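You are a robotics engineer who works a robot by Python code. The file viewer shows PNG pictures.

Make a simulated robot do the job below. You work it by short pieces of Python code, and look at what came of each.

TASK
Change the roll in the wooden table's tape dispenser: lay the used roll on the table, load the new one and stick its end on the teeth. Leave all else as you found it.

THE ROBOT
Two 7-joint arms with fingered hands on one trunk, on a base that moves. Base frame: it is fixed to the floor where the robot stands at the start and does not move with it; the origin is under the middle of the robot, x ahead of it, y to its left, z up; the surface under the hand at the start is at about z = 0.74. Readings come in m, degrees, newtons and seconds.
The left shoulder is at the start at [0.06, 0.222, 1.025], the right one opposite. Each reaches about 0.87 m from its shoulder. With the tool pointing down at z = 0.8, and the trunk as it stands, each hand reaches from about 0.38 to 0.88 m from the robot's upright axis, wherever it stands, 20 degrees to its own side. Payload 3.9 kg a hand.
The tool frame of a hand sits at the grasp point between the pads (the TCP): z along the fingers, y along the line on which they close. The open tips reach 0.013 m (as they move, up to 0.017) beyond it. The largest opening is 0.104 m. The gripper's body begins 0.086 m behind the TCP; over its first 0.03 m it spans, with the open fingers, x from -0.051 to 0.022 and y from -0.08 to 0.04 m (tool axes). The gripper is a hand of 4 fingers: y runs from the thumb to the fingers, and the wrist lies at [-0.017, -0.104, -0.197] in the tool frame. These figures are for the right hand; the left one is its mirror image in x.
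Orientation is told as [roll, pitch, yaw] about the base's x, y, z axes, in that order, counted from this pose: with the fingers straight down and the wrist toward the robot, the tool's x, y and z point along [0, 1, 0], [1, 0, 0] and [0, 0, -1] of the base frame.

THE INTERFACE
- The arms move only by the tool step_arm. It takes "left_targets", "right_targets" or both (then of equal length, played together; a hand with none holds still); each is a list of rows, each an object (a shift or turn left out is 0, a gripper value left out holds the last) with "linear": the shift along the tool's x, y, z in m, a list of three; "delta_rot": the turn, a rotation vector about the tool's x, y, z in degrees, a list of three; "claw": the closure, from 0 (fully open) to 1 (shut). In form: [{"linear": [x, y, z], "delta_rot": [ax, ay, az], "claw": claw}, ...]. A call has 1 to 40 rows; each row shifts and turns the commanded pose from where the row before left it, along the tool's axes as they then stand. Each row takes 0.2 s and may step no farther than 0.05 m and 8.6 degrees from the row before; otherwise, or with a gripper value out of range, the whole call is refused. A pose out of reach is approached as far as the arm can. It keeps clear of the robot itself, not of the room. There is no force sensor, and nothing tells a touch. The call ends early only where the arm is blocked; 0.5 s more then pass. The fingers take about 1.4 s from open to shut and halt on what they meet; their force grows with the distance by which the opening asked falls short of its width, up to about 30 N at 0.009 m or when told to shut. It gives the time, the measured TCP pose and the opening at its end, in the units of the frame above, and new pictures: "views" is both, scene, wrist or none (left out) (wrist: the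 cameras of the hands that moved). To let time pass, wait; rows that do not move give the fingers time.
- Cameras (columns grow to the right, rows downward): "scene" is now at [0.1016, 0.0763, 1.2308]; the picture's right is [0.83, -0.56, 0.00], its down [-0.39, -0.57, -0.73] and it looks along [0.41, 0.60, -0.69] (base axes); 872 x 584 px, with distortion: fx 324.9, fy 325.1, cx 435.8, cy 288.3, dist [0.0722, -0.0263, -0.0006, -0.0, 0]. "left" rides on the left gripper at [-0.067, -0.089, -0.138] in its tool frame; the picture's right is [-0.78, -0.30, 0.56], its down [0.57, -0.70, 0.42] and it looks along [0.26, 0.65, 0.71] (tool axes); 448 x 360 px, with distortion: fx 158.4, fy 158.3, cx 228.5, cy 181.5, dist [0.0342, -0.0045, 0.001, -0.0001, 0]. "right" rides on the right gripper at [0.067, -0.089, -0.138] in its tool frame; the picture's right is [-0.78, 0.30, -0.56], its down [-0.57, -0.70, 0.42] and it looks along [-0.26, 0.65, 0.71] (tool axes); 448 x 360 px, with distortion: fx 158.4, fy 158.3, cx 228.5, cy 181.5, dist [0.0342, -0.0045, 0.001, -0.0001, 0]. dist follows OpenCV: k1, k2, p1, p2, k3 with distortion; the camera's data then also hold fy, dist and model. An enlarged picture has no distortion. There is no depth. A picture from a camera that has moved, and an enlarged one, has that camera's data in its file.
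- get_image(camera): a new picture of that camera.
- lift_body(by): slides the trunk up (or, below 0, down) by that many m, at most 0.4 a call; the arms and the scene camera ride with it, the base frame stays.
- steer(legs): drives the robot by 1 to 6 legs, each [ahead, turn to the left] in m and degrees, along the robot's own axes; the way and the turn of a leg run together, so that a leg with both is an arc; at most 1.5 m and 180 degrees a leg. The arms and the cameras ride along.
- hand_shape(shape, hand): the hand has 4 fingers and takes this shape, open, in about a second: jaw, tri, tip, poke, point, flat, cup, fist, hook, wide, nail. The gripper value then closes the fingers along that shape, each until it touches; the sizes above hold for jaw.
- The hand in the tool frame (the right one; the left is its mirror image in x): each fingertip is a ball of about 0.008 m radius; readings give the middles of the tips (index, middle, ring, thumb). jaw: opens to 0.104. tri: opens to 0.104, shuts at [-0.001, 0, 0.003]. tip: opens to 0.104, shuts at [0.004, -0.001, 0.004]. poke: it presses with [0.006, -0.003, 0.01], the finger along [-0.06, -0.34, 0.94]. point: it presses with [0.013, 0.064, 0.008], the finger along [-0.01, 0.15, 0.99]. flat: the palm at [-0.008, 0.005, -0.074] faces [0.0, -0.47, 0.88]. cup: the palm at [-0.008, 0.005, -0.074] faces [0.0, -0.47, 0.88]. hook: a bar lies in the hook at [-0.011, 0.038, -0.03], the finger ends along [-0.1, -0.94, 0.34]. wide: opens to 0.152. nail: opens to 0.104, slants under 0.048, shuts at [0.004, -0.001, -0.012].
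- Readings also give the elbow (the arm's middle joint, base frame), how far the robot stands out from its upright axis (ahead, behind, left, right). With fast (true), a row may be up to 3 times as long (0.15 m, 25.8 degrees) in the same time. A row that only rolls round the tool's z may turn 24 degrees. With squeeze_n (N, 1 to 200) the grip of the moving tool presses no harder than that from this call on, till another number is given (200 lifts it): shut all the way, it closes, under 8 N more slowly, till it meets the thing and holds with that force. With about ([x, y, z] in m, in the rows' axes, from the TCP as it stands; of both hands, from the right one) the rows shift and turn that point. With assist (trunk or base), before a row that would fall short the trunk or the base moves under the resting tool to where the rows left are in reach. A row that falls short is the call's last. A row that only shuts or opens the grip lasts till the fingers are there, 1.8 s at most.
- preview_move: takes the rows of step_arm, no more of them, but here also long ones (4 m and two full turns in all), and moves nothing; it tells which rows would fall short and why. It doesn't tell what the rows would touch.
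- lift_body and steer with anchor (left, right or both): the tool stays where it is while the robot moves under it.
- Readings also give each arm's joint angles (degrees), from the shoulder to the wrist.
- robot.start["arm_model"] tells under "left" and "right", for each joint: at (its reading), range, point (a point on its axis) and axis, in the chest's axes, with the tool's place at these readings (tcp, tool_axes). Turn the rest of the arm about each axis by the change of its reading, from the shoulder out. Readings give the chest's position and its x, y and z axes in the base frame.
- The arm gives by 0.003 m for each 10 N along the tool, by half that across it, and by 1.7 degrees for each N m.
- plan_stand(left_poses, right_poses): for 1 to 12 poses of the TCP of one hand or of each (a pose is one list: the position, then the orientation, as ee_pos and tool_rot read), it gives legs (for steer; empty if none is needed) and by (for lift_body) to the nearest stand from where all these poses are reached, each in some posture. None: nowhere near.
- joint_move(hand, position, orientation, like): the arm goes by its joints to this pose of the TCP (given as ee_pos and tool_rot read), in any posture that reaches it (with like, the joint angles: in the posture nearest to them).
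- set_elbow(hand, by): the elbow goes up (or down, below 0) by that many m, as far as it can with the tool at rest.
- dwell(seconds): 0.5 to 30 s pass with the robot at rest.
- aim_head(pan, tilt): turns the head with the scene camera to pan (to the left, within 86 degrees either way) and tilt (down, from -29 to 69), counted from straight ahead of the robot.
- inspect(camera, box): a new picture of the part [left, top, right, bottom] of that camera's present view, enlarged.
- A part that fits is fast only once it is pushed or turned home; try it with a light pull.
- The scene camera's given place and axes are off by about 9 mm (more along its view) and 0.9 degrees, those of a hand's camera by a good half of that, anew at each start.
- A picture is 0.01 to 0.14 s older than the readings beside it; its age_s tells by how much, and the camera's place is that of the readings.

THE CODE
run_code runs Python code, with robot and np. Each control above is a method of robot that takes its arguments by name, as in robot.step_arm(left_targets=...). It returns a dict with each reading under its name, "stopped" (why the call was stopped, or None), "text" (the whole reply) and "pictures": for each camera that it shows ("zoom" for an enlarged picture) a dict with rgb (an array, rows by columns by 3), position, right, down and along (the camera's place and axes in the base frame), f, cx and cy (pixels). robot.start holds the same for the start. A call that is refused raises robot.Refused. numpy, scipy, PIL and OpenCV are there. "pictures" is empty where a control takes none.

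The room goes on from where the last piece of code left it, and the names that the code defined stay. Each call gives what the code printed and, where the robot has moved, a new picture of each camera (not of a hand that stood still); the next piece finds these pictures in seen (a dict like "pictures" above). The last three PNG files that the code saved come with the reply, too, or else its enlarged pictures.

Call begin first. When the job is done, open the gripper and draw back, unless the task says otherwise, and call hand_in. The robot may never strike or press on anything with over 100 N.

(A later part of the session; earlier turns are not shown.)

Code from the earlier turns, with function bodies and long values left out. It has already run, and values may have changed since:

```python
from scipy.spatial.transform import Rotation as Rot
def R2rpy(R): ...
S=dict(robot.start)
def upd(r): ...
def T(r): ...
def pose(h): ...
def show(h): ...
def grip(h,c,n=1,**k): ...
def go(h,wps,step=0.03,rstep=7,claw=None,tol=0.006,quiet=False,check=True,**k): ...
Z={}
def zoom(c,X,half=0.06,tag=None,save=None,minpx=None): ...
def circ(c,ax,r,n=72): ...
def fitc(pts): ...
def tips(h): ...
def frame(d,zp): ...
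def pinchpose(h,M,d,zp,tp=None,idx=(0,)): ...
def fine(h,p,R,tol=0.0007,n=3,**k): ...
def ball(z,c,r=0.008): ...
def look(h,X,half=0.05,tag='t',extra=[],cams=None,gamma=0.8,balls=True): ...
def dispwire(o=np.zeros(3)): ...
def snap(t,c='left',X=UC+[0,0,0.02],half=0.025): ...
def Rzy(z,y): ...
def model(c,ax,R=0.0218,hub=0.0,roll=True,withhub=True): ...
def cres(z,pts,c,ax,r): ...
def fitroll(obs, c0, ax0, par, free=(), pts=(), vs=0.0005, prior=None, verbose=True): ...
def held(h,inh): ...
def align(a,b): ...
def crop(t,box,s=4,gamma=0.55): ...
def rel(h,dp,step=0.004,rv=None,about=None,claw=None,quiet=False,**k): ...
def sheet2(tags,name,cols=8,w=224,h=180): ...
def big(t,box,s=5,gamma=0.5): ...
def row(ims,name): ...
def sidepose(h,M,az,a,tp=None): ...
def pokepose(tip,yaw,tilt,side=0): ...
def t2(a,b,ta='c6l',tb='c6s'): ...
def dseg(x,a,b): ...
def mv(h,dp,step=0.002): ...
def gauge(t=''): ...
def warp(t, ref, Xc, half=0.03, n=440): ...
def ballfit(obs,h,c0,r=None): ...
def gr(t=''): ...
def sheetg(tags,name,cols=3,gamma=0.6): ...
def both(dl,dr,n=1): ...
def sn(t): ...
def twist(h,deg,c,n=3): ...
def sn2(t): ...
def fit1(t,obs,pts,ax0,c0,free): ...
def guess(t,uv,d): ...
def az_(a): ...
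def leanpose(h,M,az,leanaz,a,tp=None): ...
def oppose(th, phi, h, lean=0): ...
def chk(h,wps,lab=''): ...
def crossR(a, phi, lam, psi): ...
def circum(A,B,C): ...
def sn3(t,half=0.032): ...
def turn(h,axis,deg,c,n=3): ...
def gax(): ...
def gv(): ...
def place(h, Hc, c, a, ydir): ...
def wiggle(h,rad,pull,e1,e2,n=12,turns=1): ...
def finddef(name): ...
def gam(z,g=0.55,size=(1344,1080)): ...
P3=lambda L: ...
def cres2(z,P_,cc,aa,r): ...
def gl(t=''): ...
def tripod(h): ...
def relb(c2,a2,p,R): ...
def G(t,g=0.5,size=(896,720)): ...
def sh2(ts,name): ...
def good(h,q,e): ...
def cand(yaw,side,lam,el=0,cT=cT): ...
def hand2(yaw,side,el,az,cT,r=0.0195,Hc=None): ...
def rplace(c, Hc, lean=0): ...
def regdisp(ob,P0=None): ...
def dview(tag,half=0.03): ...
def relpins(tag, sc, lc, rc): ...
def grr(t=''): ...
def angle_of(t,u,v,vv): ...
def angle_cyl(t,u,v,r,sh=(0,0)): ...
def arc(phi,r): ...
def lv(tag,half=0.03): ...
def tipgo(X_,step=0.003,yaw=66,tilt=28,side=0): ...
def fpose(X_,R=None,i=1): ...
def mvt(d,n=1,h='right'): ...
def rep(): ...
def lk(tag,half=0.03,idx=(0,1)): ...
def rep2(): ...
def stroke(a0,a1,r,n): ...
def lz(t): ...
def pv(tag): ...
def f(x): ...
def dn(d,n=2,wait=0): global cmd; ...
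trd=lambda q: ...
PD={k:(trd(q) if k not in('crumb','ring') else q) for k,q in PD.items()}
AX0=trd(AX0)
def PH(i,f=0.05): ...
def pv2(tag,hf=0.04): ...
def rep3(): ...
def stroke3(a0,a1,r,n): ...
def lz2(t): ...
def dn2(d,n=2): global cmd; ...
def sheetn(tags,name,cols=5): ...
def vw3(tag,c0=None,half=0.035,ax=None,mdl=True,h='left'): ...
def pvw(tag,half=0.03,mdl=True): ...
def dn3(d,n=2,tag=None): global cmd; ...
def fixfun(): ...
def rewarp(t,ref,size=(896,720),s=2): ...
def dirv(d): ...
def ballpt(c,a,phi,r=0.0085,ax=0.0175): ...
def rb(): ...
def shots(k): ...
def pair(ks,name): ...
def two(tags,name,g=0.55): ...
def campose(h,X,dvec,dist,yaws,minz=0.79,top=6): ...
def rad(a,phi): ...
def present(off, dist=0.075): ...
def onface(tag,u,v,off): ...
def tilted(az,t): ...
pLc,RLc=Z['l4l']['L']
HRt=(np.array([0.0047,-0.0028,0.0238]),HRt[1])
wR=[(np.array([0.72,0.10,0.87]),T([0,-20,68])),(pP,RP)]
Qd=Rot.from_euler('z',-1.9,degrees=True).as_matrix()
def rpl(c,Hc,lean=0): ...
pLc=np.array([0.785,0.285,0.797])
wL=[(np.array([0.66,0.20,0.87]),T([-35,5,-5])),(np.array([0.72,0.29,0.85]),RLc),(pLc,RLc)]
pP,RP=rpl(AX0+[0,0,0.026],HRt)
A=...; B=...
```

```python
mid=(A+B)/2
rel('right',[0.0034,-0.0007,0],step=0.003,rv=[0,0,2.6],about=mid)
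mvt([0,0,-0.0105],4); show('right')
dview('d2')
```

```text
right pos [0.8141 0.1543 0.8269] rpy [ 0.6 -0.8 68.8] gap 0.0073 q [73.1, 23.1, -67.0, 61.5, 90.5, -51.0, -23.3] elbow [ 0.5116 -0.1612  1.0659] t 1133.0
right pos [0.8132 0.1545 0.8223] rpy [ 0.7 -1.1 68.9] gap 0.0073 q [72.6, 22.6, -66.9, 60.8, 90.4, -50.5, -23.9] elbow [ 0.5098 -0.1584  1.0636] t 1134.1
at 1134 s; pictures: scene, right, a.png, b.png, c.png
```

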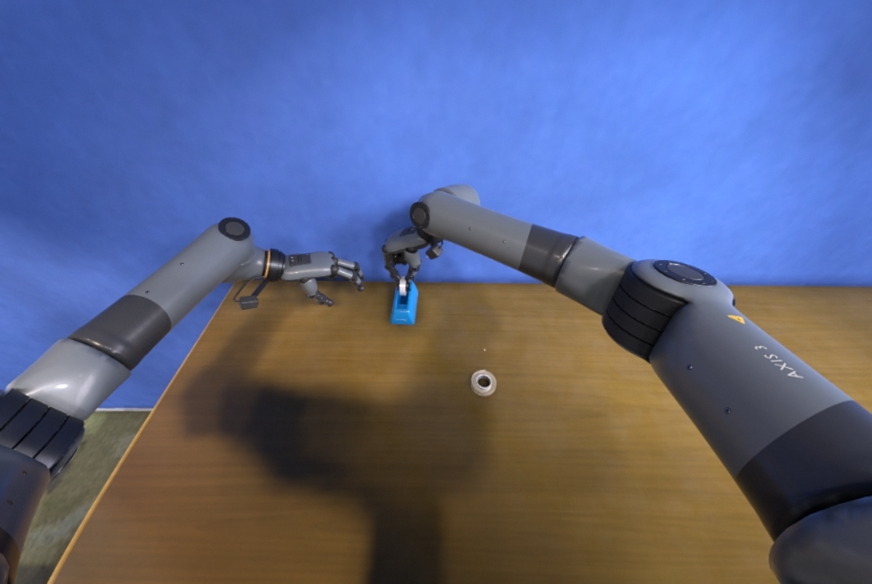

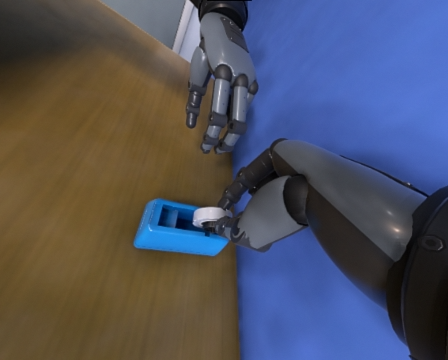

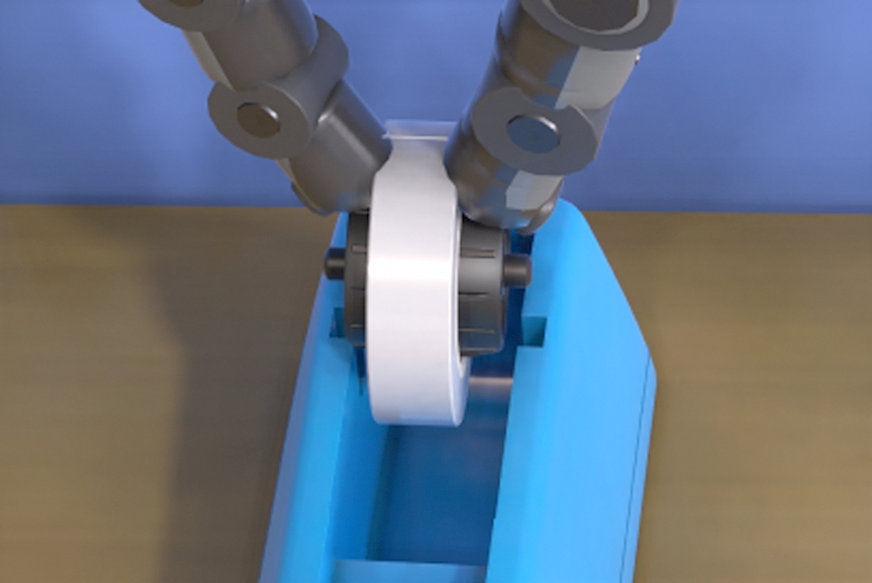

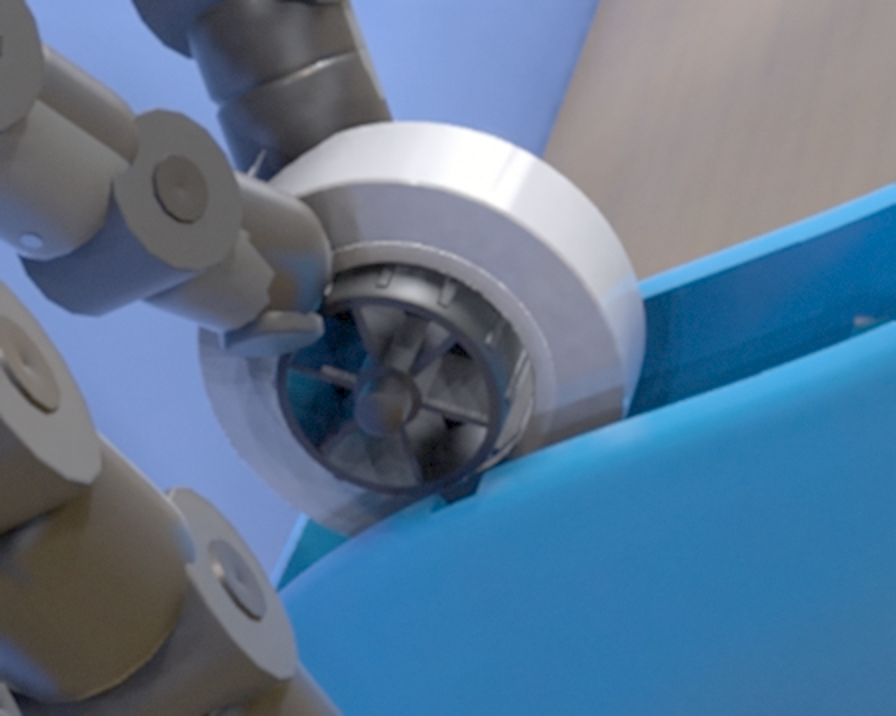

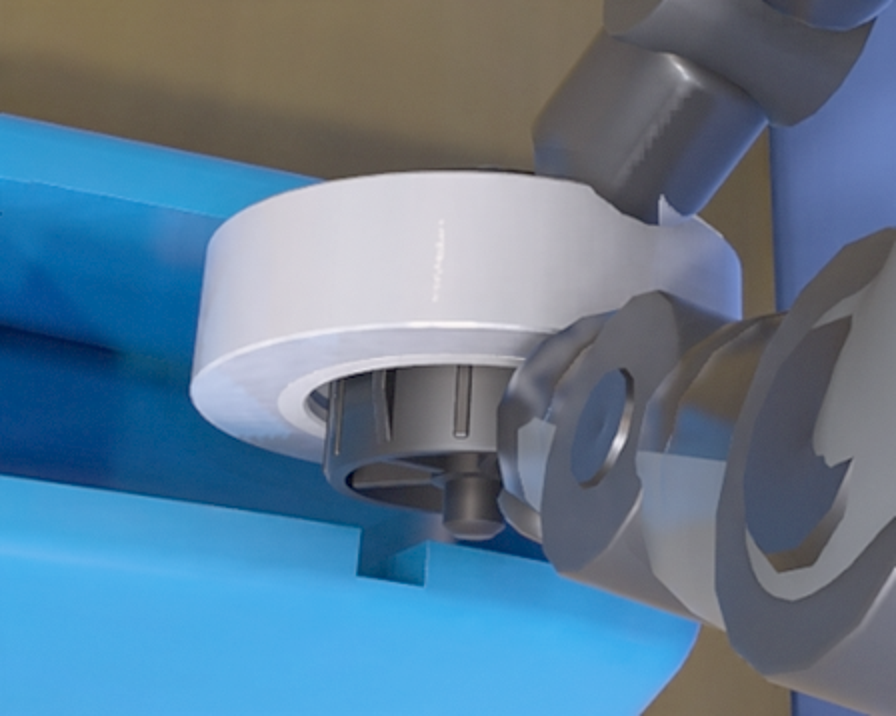

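```python
mvt([0,0,0.0075],3); show('right')
dview('d3')
```

```text
right pos [0.8131 0.1534 0.8246] rpy [ 0.7 -0.8 68.8] gap 0.0074 q [72.7, 23.1, -66.9, 61.7, 90.1, -50.9, -23.2] elbow [ 0.5099 -0.1598  1.0676] t 1135.1
at 1135 s; pictures: scene, a.png, b.png, c.png
```

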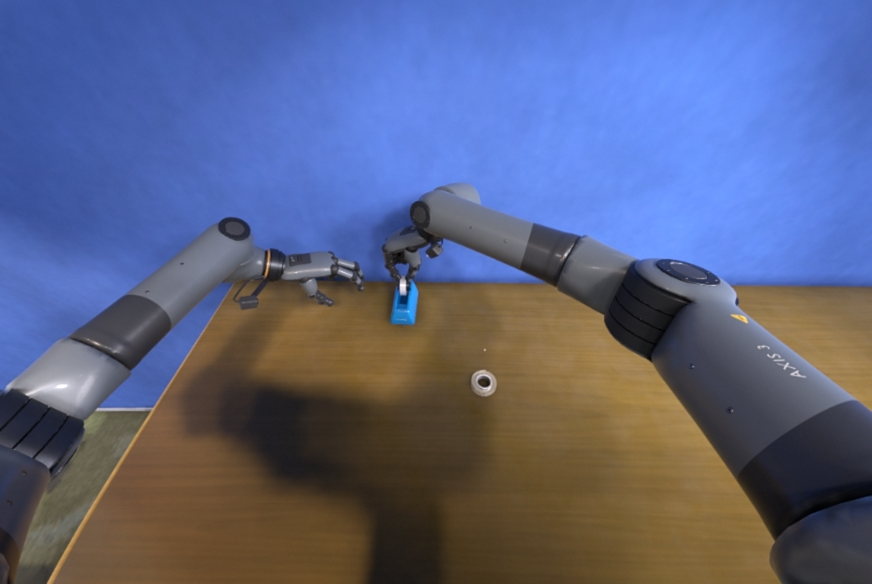

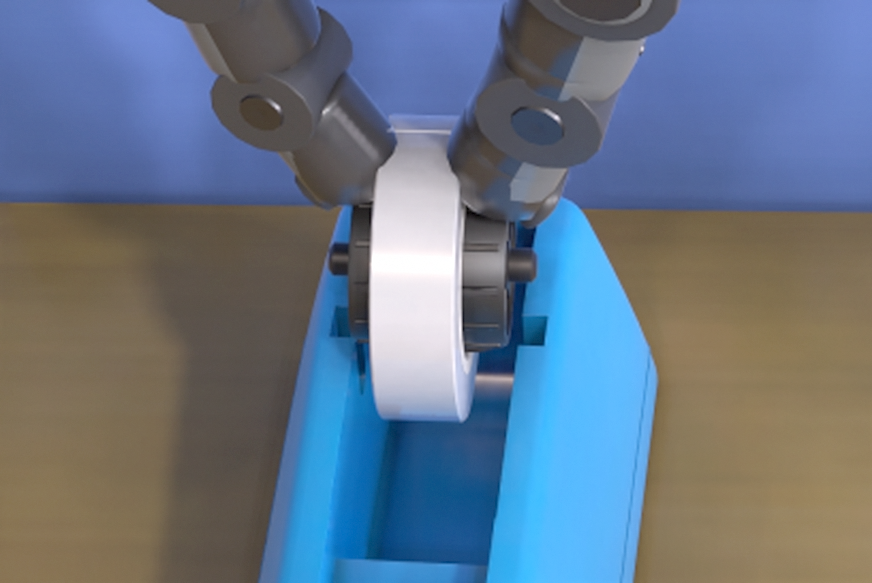

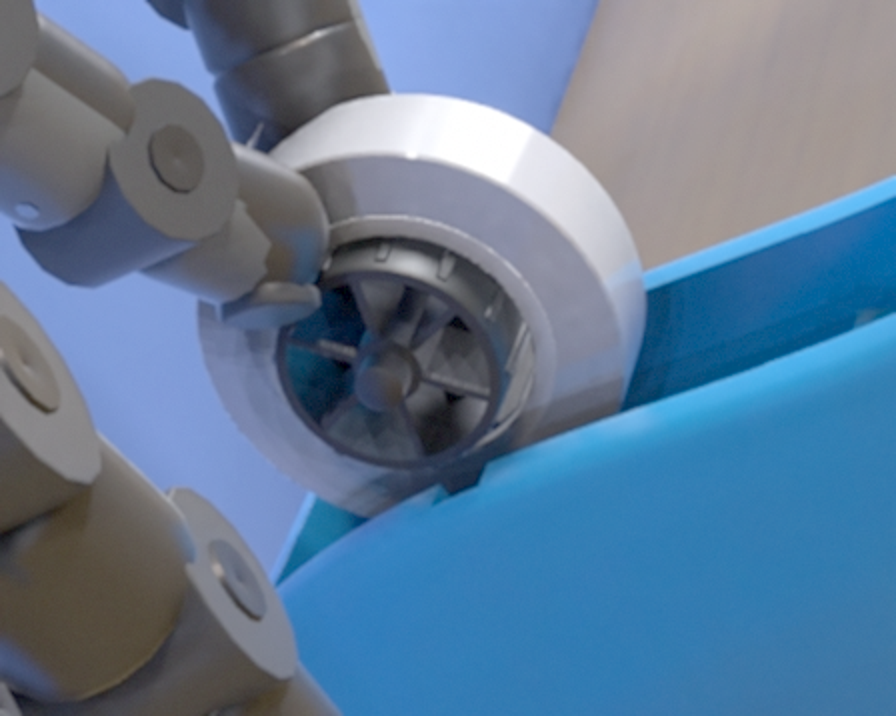

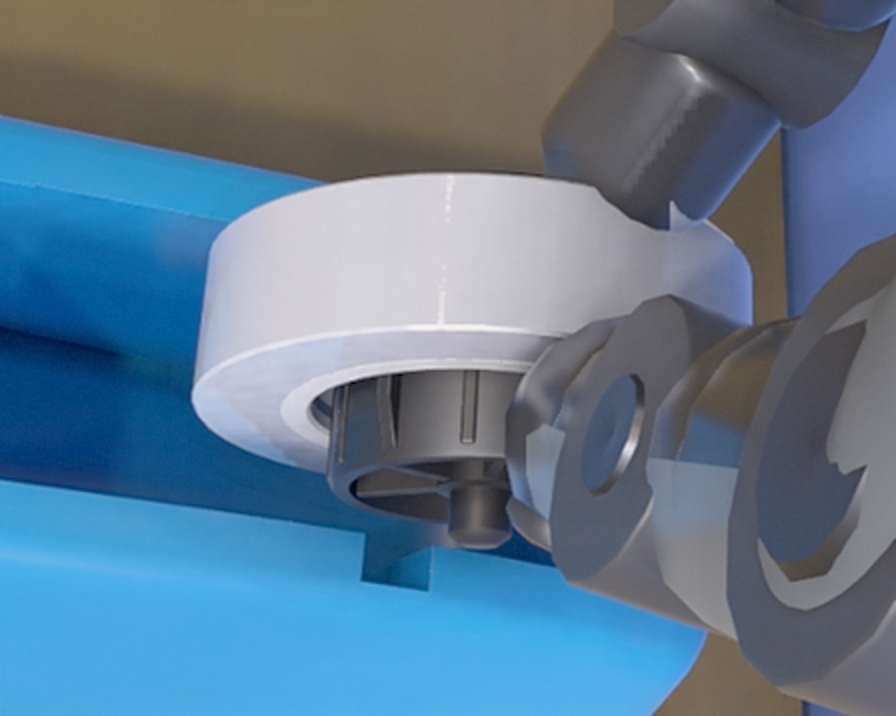

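```python
A,B=relpins('d3',{'L':(330,259),'R':(535,265),'SLb':(335,307),'SLf':(330,336),'SRb':(547,316),'SRf':(544,346)},
 {'L':(378,385),'SLb':(432,506),'SLf':(477,488)},{'R':(479,536),'SRf':(362,581),'SRb':(430,591)})
```

```text
left pin [-1.  -0.7 14.2] right pin [-0.   1.  13.8] mid [-0.5  0.2 14. ] err 0.0 0.2 len 29.6
at 1135 s; pictures: none, as the robot has not moved
```

```python
mvt([0.0005,-0.0005,0],1)
def lower(n,dz=0.003,h='right',lim=0.0022):
    z0=pose(h)[0][2]
    for i in range(n):
        mvt([0,0,-dz],2,h); z=pose(h)[0][2]; lag=z-(z0-dz*(i+1)); print('z %.4f lag %.1f'%(z,lag*1e3))
        if lag>lim: return False
    return True
ok=lower(4)
dview('d4')
```

```text
z 0.8214 lag -0.4
z 0.8188 lag 0.0
z 0.8145 lag -1.3
z 0.8113 lag -1.5
at 1139 s; pictures: scene, right, a.png, b.png, c.png
```

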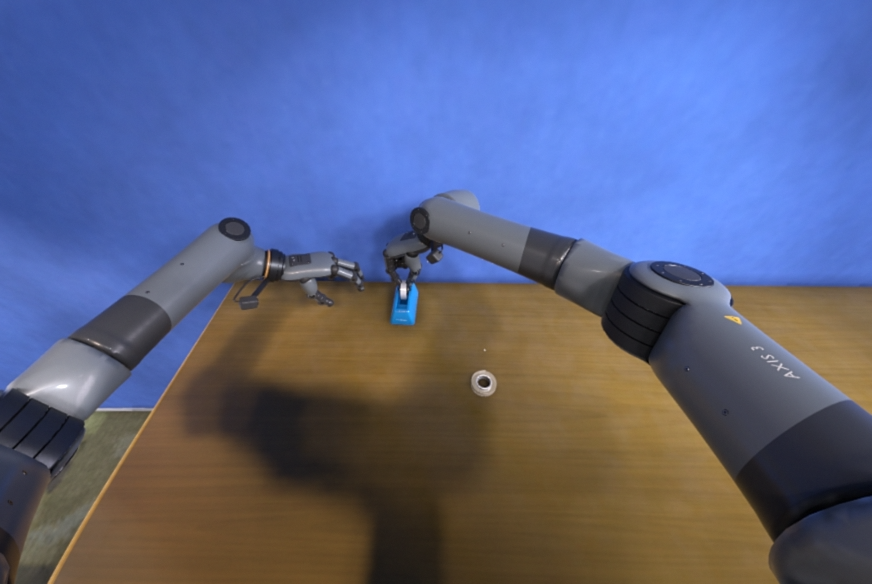

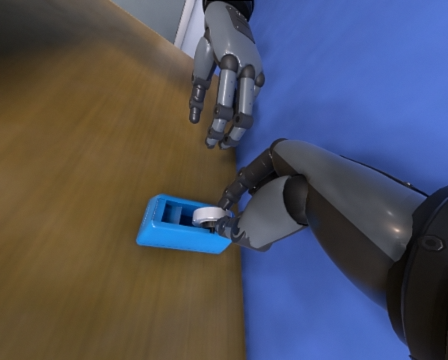

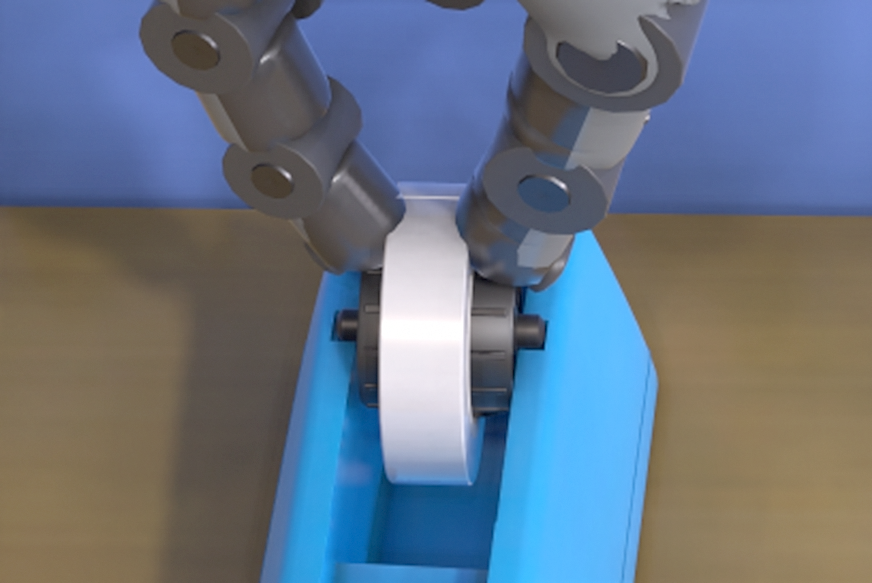

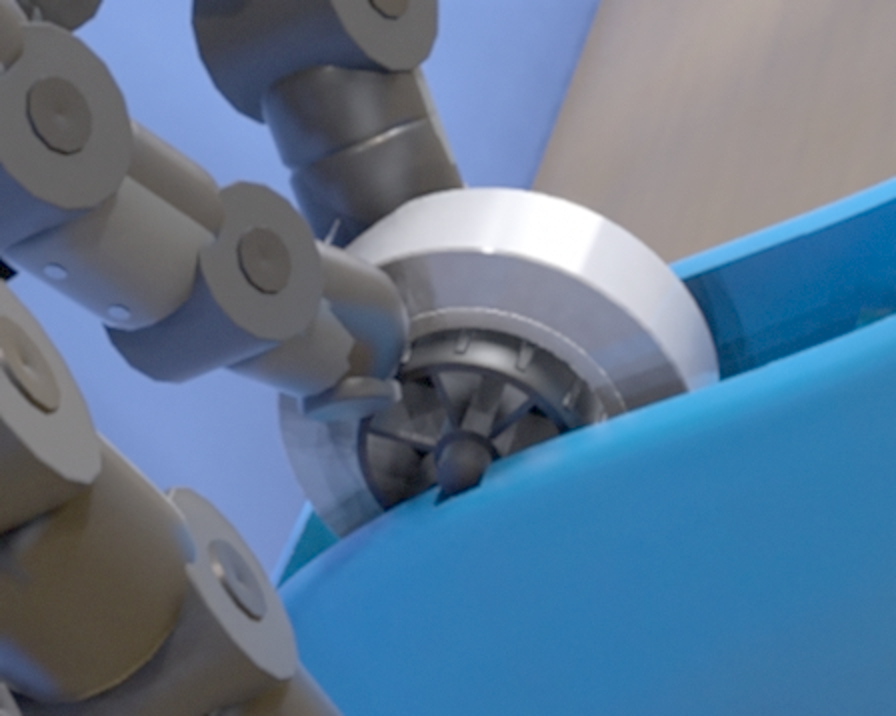

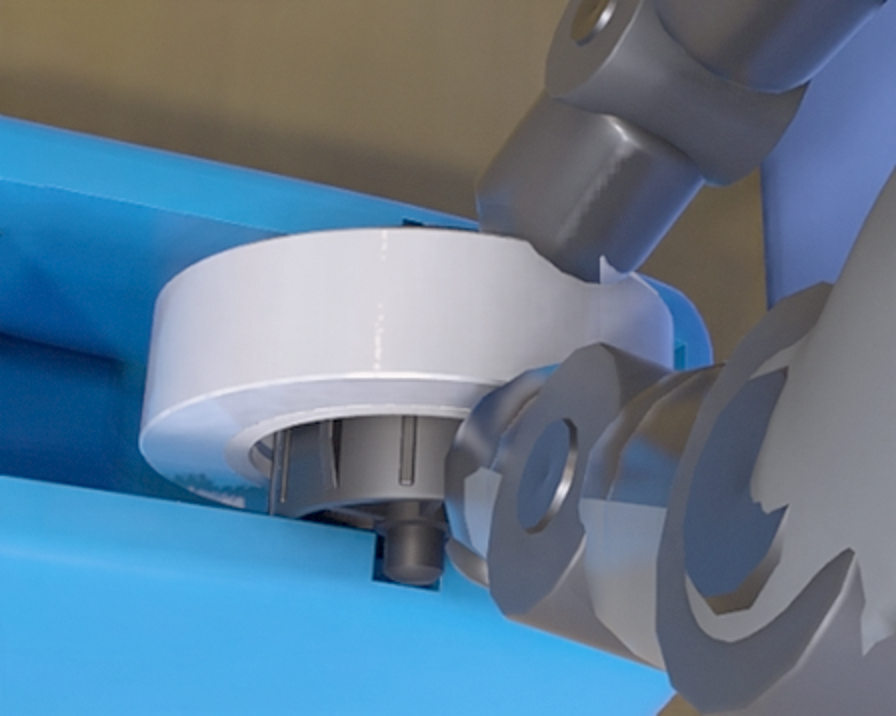

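```python
ok=lower(3)
zoom('left',AX0+[0,0,0.018],0.03,'d5l',minpx=20)
grip('right',0.80,1)
zoom('left',AX0+[0,0,0.018],0.03,'d6l',minpx=20)
mvt([0,0,0.03],4); show('right')
zoom('left',AX0+[0,0,0.018],0.03,'d7l',minpx=20)
zoom('scene',AX0+[0,0,0.018],0.025,'d7s',minpx=12)
two(['d5l','d6l','d7l','d7s'],'a.png',g=0.6)
```

```text
z 0.8089 lag 0.6
z 0.8069 lag 1.6
z 0.8020 lag -0.3
right pos [0.8141 0.1535 0.8336] rpy [ 0.5 -0.8 68.8] gap 0.0201 q [73.7, 23.7, -67.3, 62.3, 90.9, -51.1, -22.7] elbow [ 0.5118 -0.1641  1.0721] t 1143.9
at 1144 s; pictures: scene, right, a.png
```

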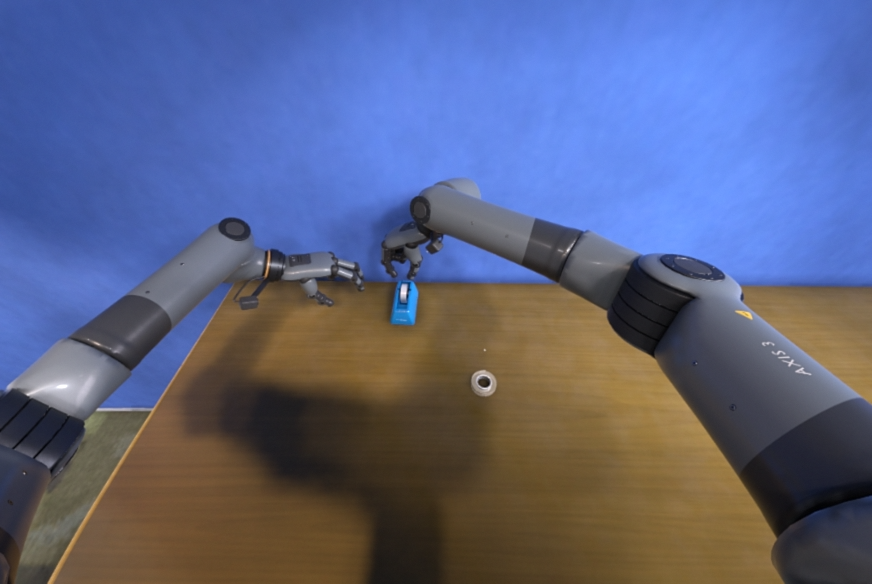

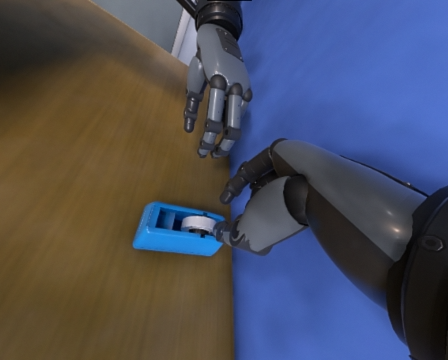

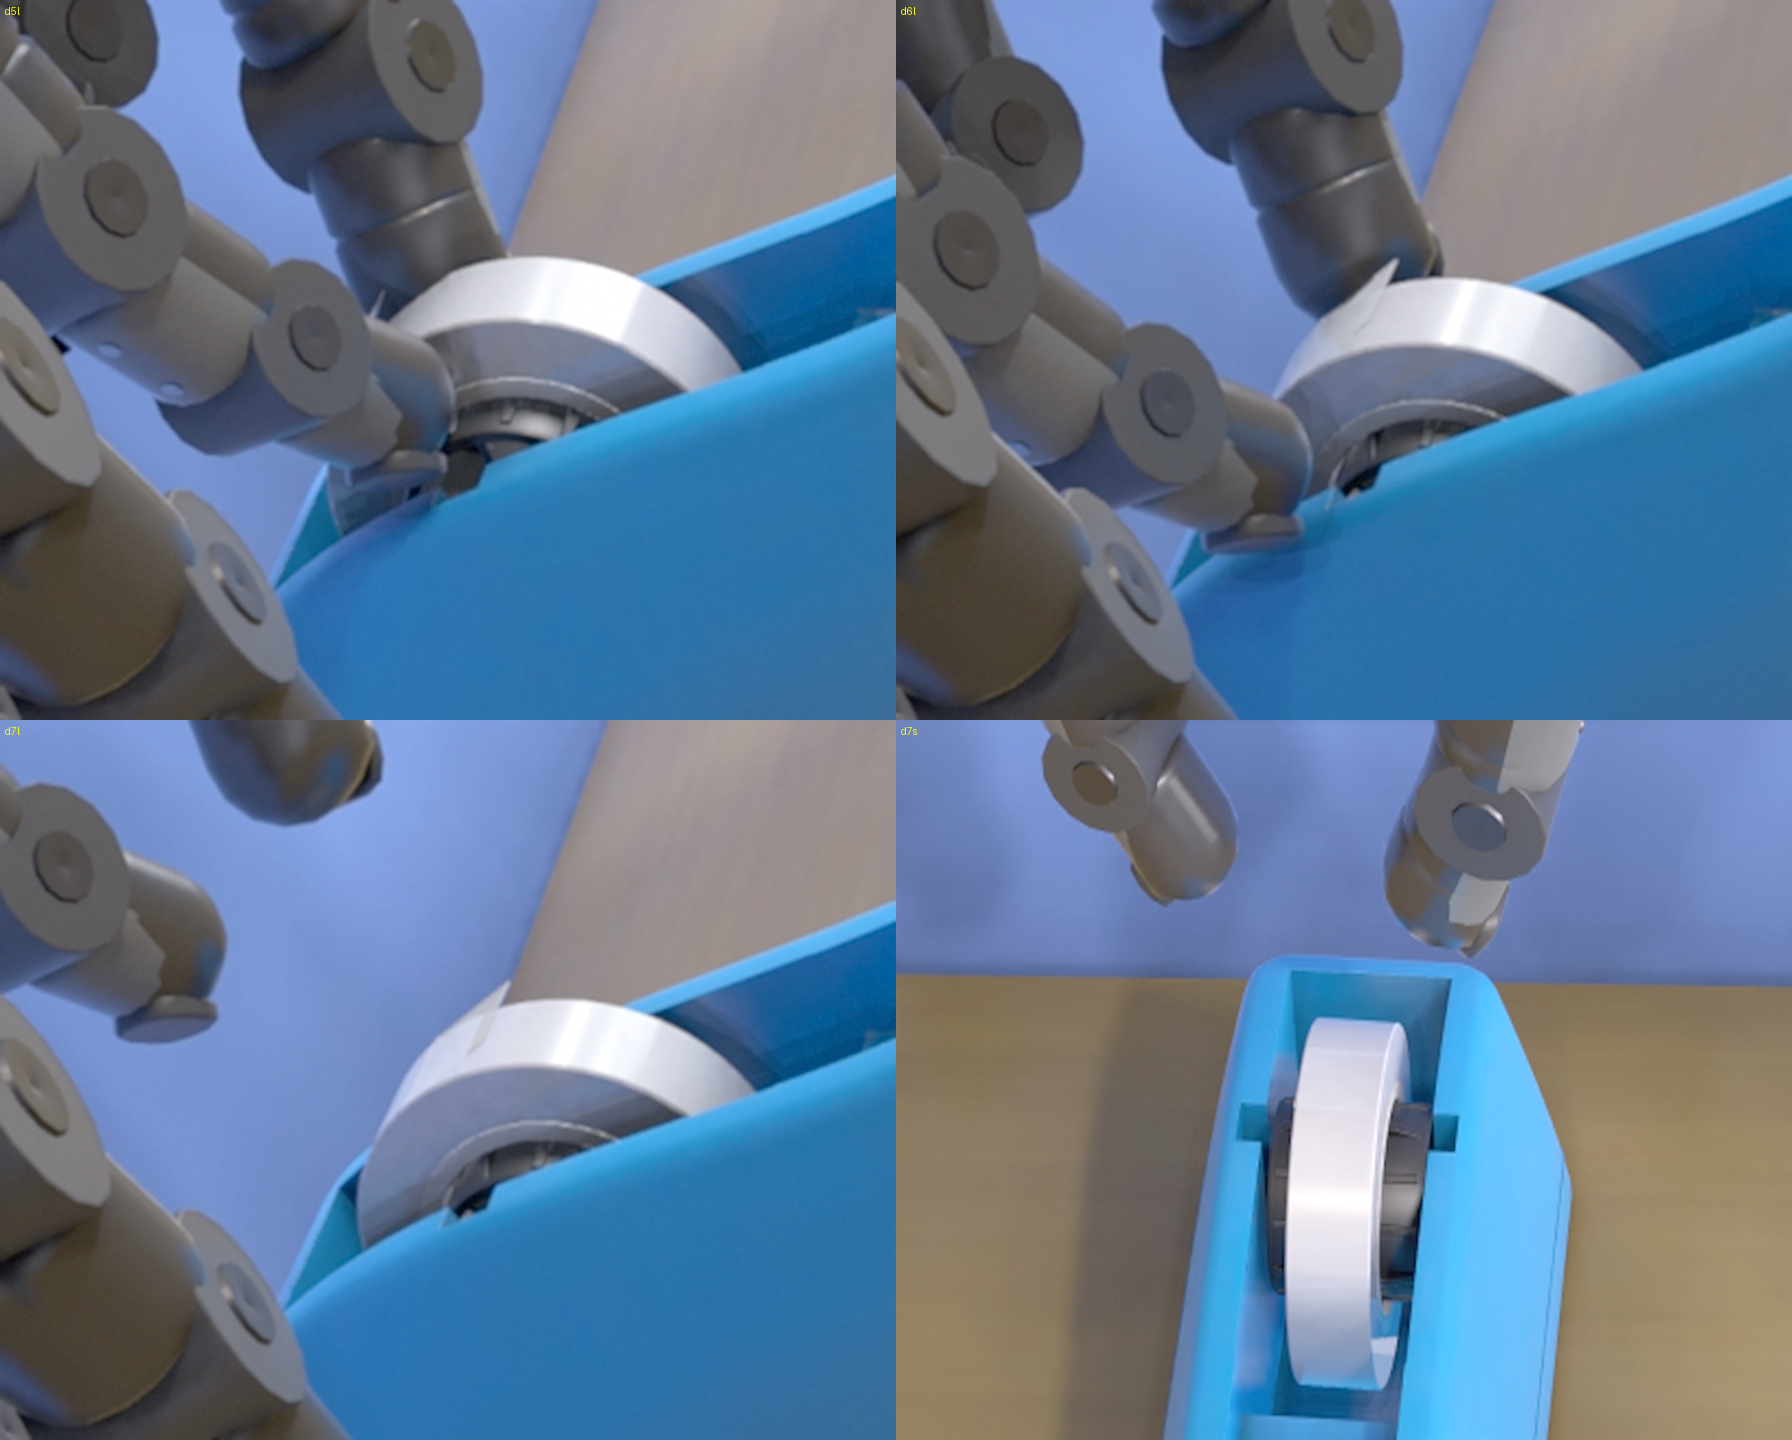

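```python
mvt([-0.005,-0.02,0.005],2)
upd(robot.hand_shape(shape='tri',hand='right')); S['right_shape']='tri'
grip('right',0.5,1,squeeze_n=200); print(S['right_fingertips'])
tp=np.array(S['right_fingertips']); TM=(tp[0]+tp[1])/2
CR=AX0+np.array([0,0.0006,0.0009])
Rq=T([0,-3,80]); print((tp@Rq.T)[:, :3])
tg=CR+np.array([-0.0105,0,0.0295+0.008])-Rq@TM
chk('right',[(tg,Rq)])
go('right',[(tg+[0,0,0.01],Rq)],step=0.01,rstep=5)
fine('right',tg,Rq,step=0.005)
print(tips('right')-CR)
dview('d8')
```

```text
[[0.0096, 0.0306, 0.0038], [-0.0109, 0.031, 0.0033], [-0.0296, -0.0067, -0.0547], [0.0001, -0.031, 0.0025]]
[[-0.0041  0.032  -0.0022]
 [ 0.0161  0.0288 -0.0017]
 [ 0.0275 -0.0145  0.0543]
 [-0.0055 -0.0303 -0.0041]]
 right [ 68.  29. -64.  68.  97. -54. -39.] err 0.0 elb [ 0.5  -0.2   1.05] maxflex 68.0 min|q6| 52.0
right pos [0.792  0.1213 0.8279] rpy [-0.1 -3.1 80.1] gap 0.0516 q [68.7, 29.7, -62.8, 68.9, 96.7, -55.0, -38.0] elbow [ 0.5022 -0.1974  1.0609] t 1148.1
right pos [0.7914 0.123  0.8149] rpy [ 0.1 -3.1 80. ] gap 0.0516 q [68.6, 28.9, -64.0, 67.4, 97.5, -53.9, -39.1] elbow [ 0.5034 -0.1928  1.0546] t 1150.0
[[-0.0196  0.0039  0.0359]
 [ 0.0008  0.0017  0.0366]
 [ 0.0118 -0.0448  0.0921]
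 [-0.022  -0.0641  0.034 ]]
at 1150 s; pictures: scene, right, a.png, b.png, c.png
```

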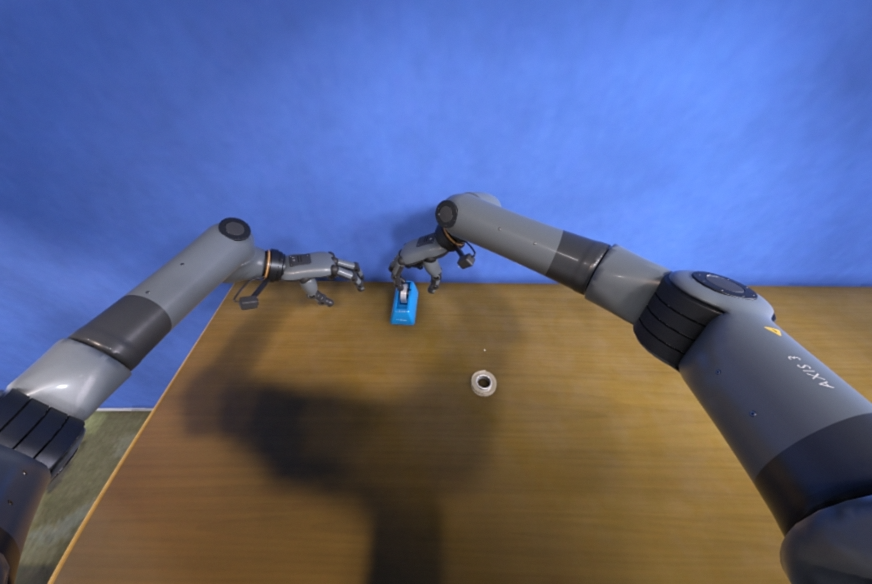

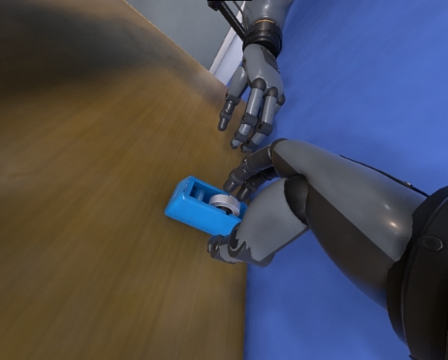

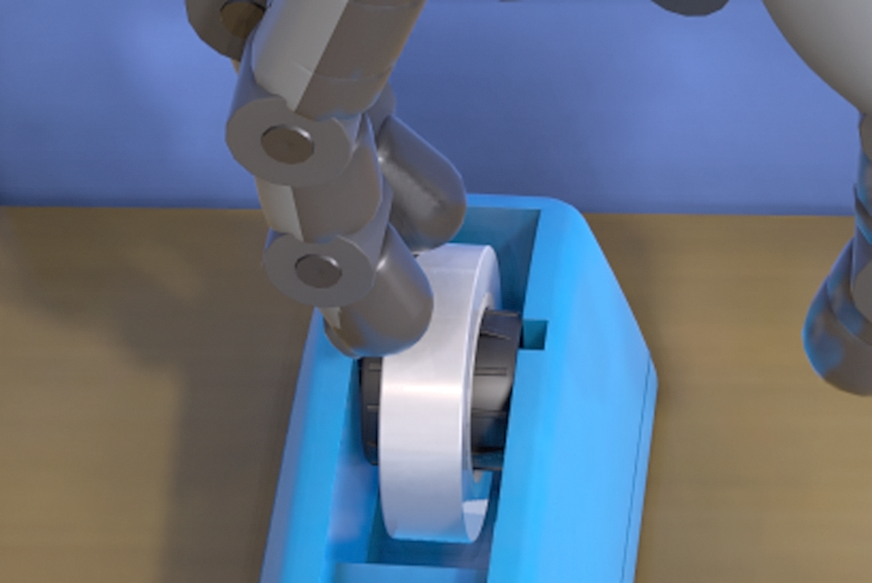

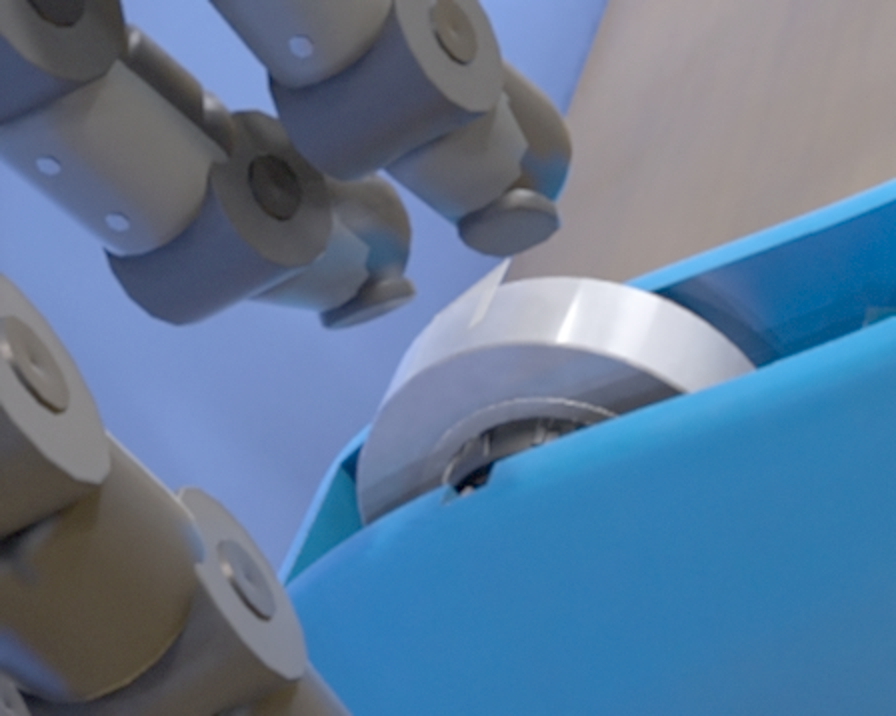

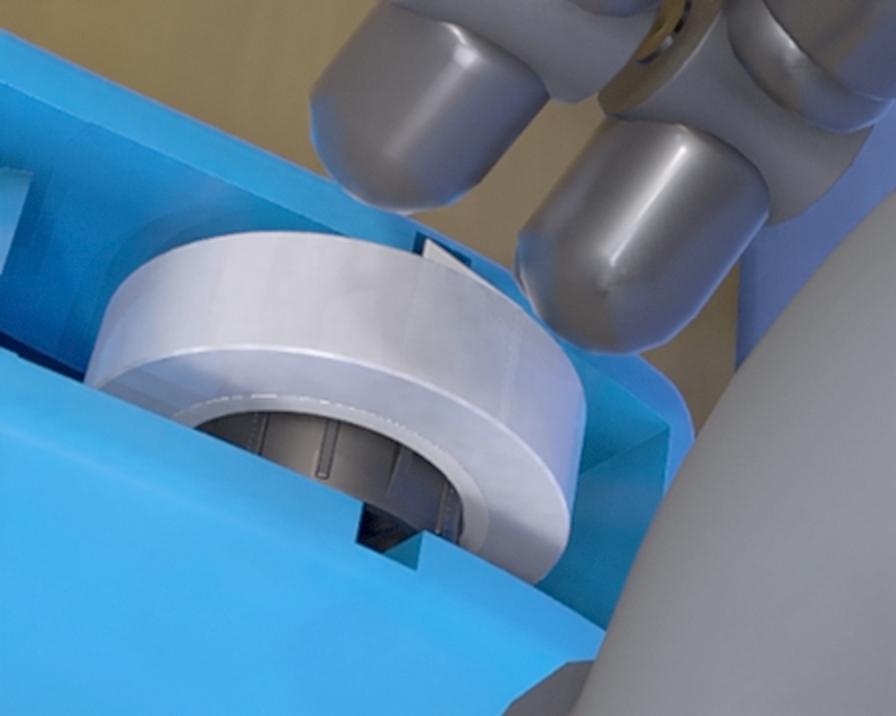

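```python
mvt([0,-0.004,-0.003],3); print(tips('right')[:2]-CR)
zoom('left',AX0+[0,0,0.018],0.028,'e0',minpx=20)
mvt([0,0,-0.003],2); print(tips('right')[:2]-CR)
zoom('left',AX0+[0,0,0.018],0.028,'e1',minpx=20)
zoom('scene',AX0+[0,0,0.018],0.025,'e1s',minpx=12)
zoom('right',AX0+[0,0,0.018],0.028,'e1r',minpx=20)
two(['e0','e1','e1s','e1r'],'a.png',g=0.6)
```

```text
[[-0.0187  0.0006  0.0328]
 [ 0.0016 -0.0016  0.0335]]
[[-0.0205 -0.0004  0.0303]
 [-0.0001 -0.0026  0.031 ]]
at 1153 s; pictures: scene, right, a.png
```

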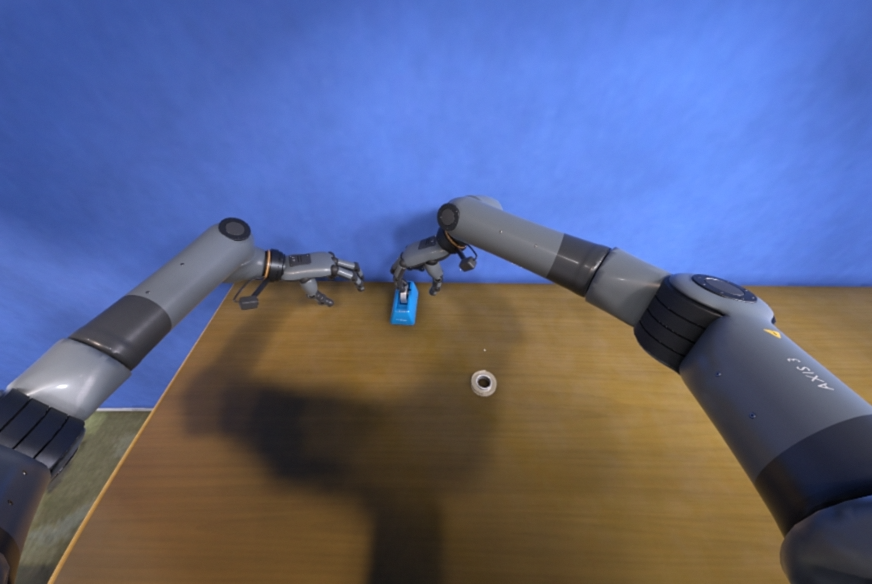

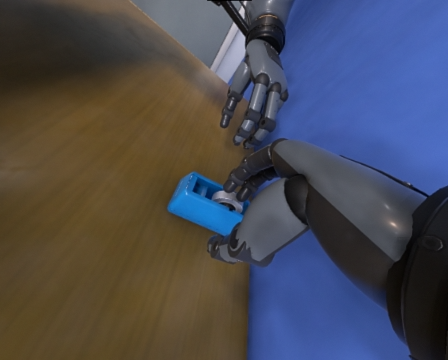

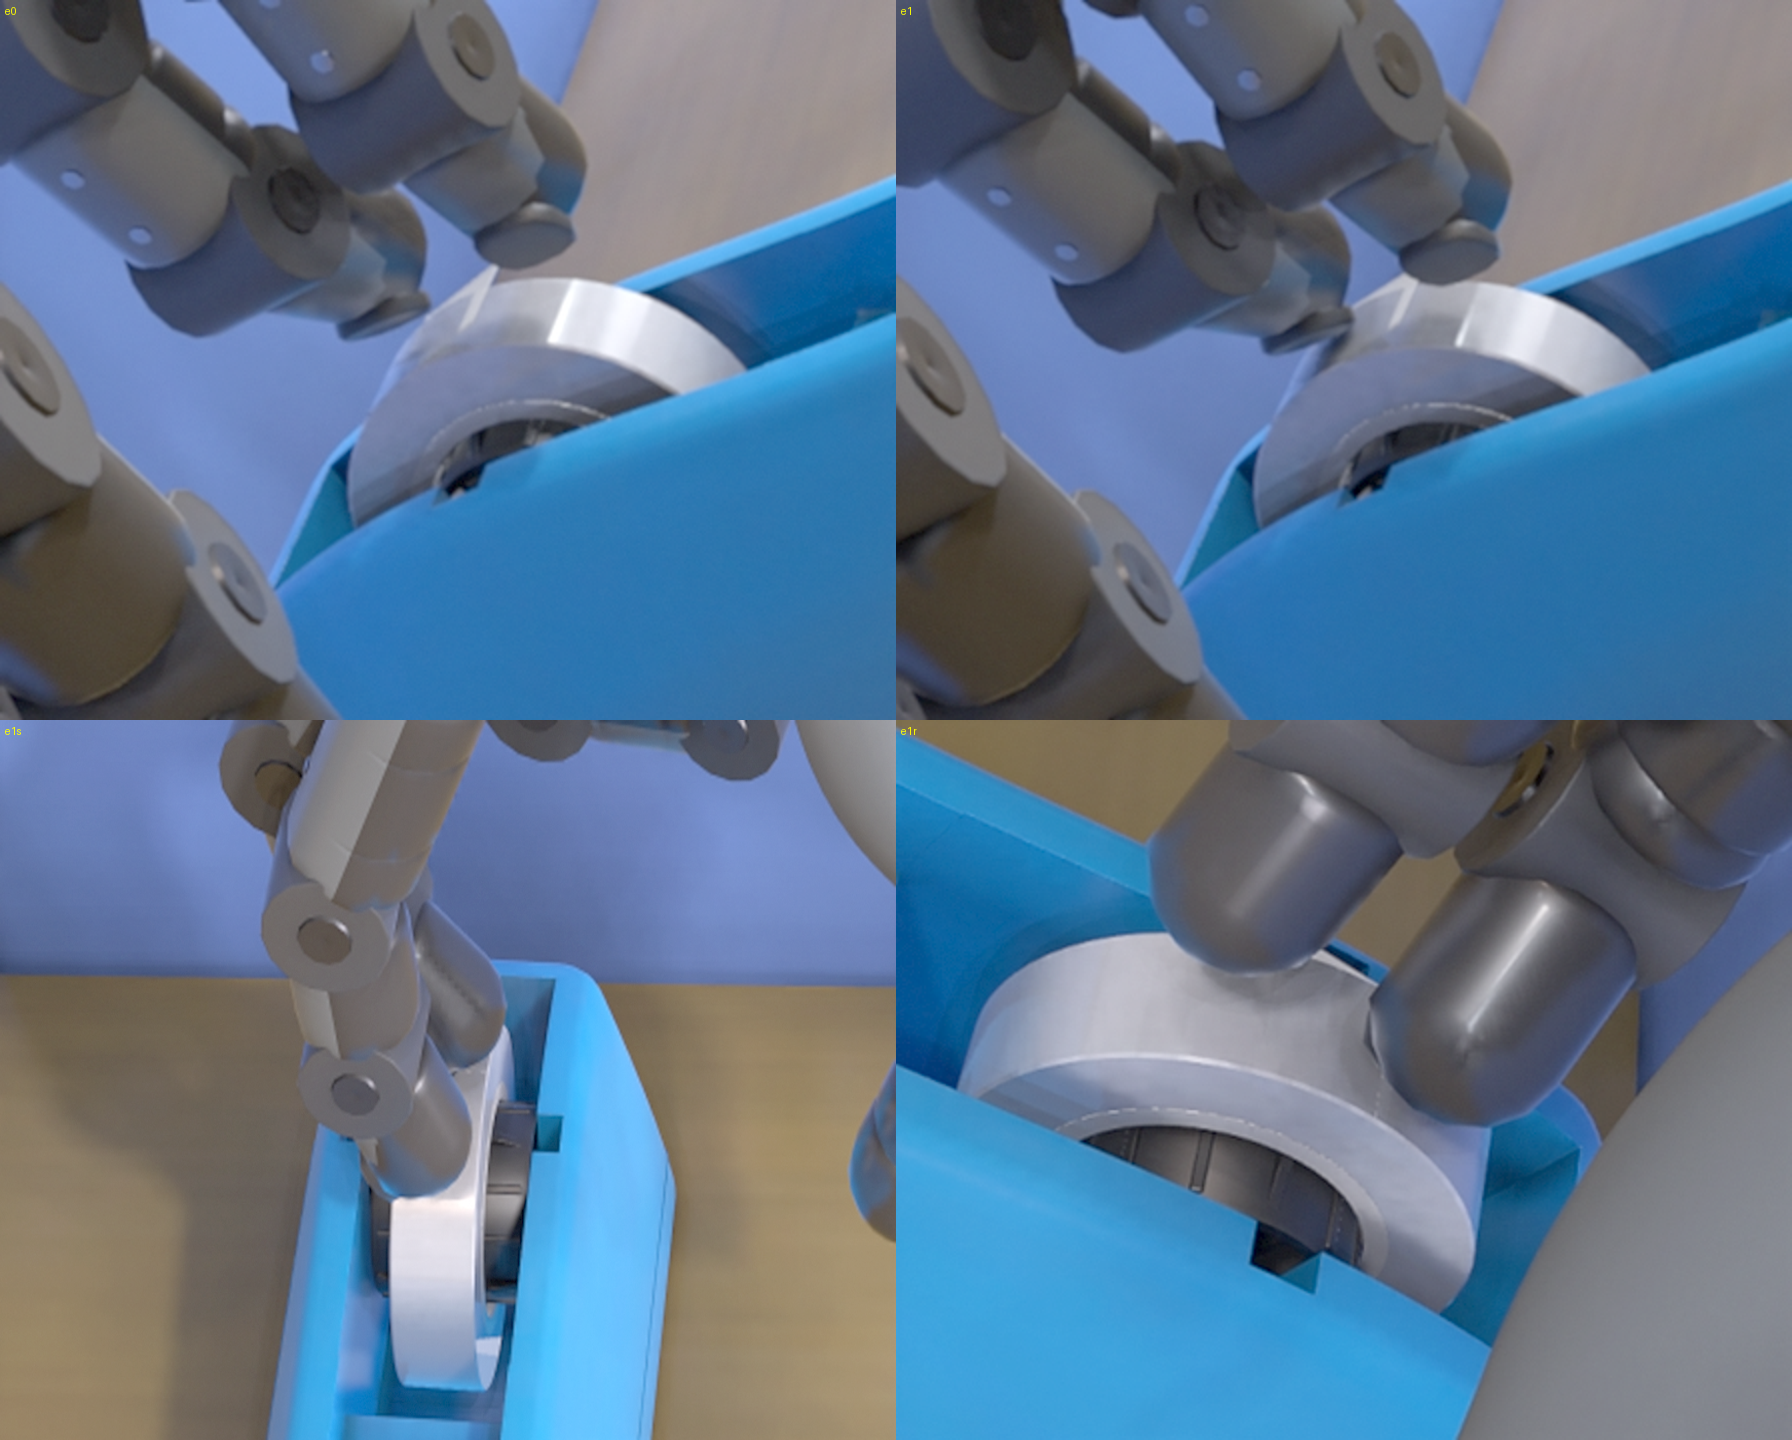

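```python
mvt([0,0,-0.001],1)
for d in ([0.0035,0,-0.0002],[0.0035,0,-0.0006],[0.0033,0,-0.001]): mvt(d,2)
print(tips('right')[:2]-CR,S['right_fingertips'][:2])
def shd(k):
    zoom('left',AX0+[0,0,0.018],0.022,'e%d'%k,minpx=12); zoom('right',AX0+[0,-0.006,0.016],0.018,'e%dr'%k,minpx=12); zoom('scene',AX0+[0,0,0.018],0.022,'e%ds'%k,minpx=12)
shd(2)
two(['e2','e2s','e2r'],'a.png',g=0.6)
```

```text
[[-0.0096 -0.0003  0.0282]
 [ 0.0107 -0.0025  0.029 ]] [[0.0095, 0.0326, 0.0042], [-0.0109, 0.034, 0.0035]]
at 1155 s; pictures: scene, right, a.png
```

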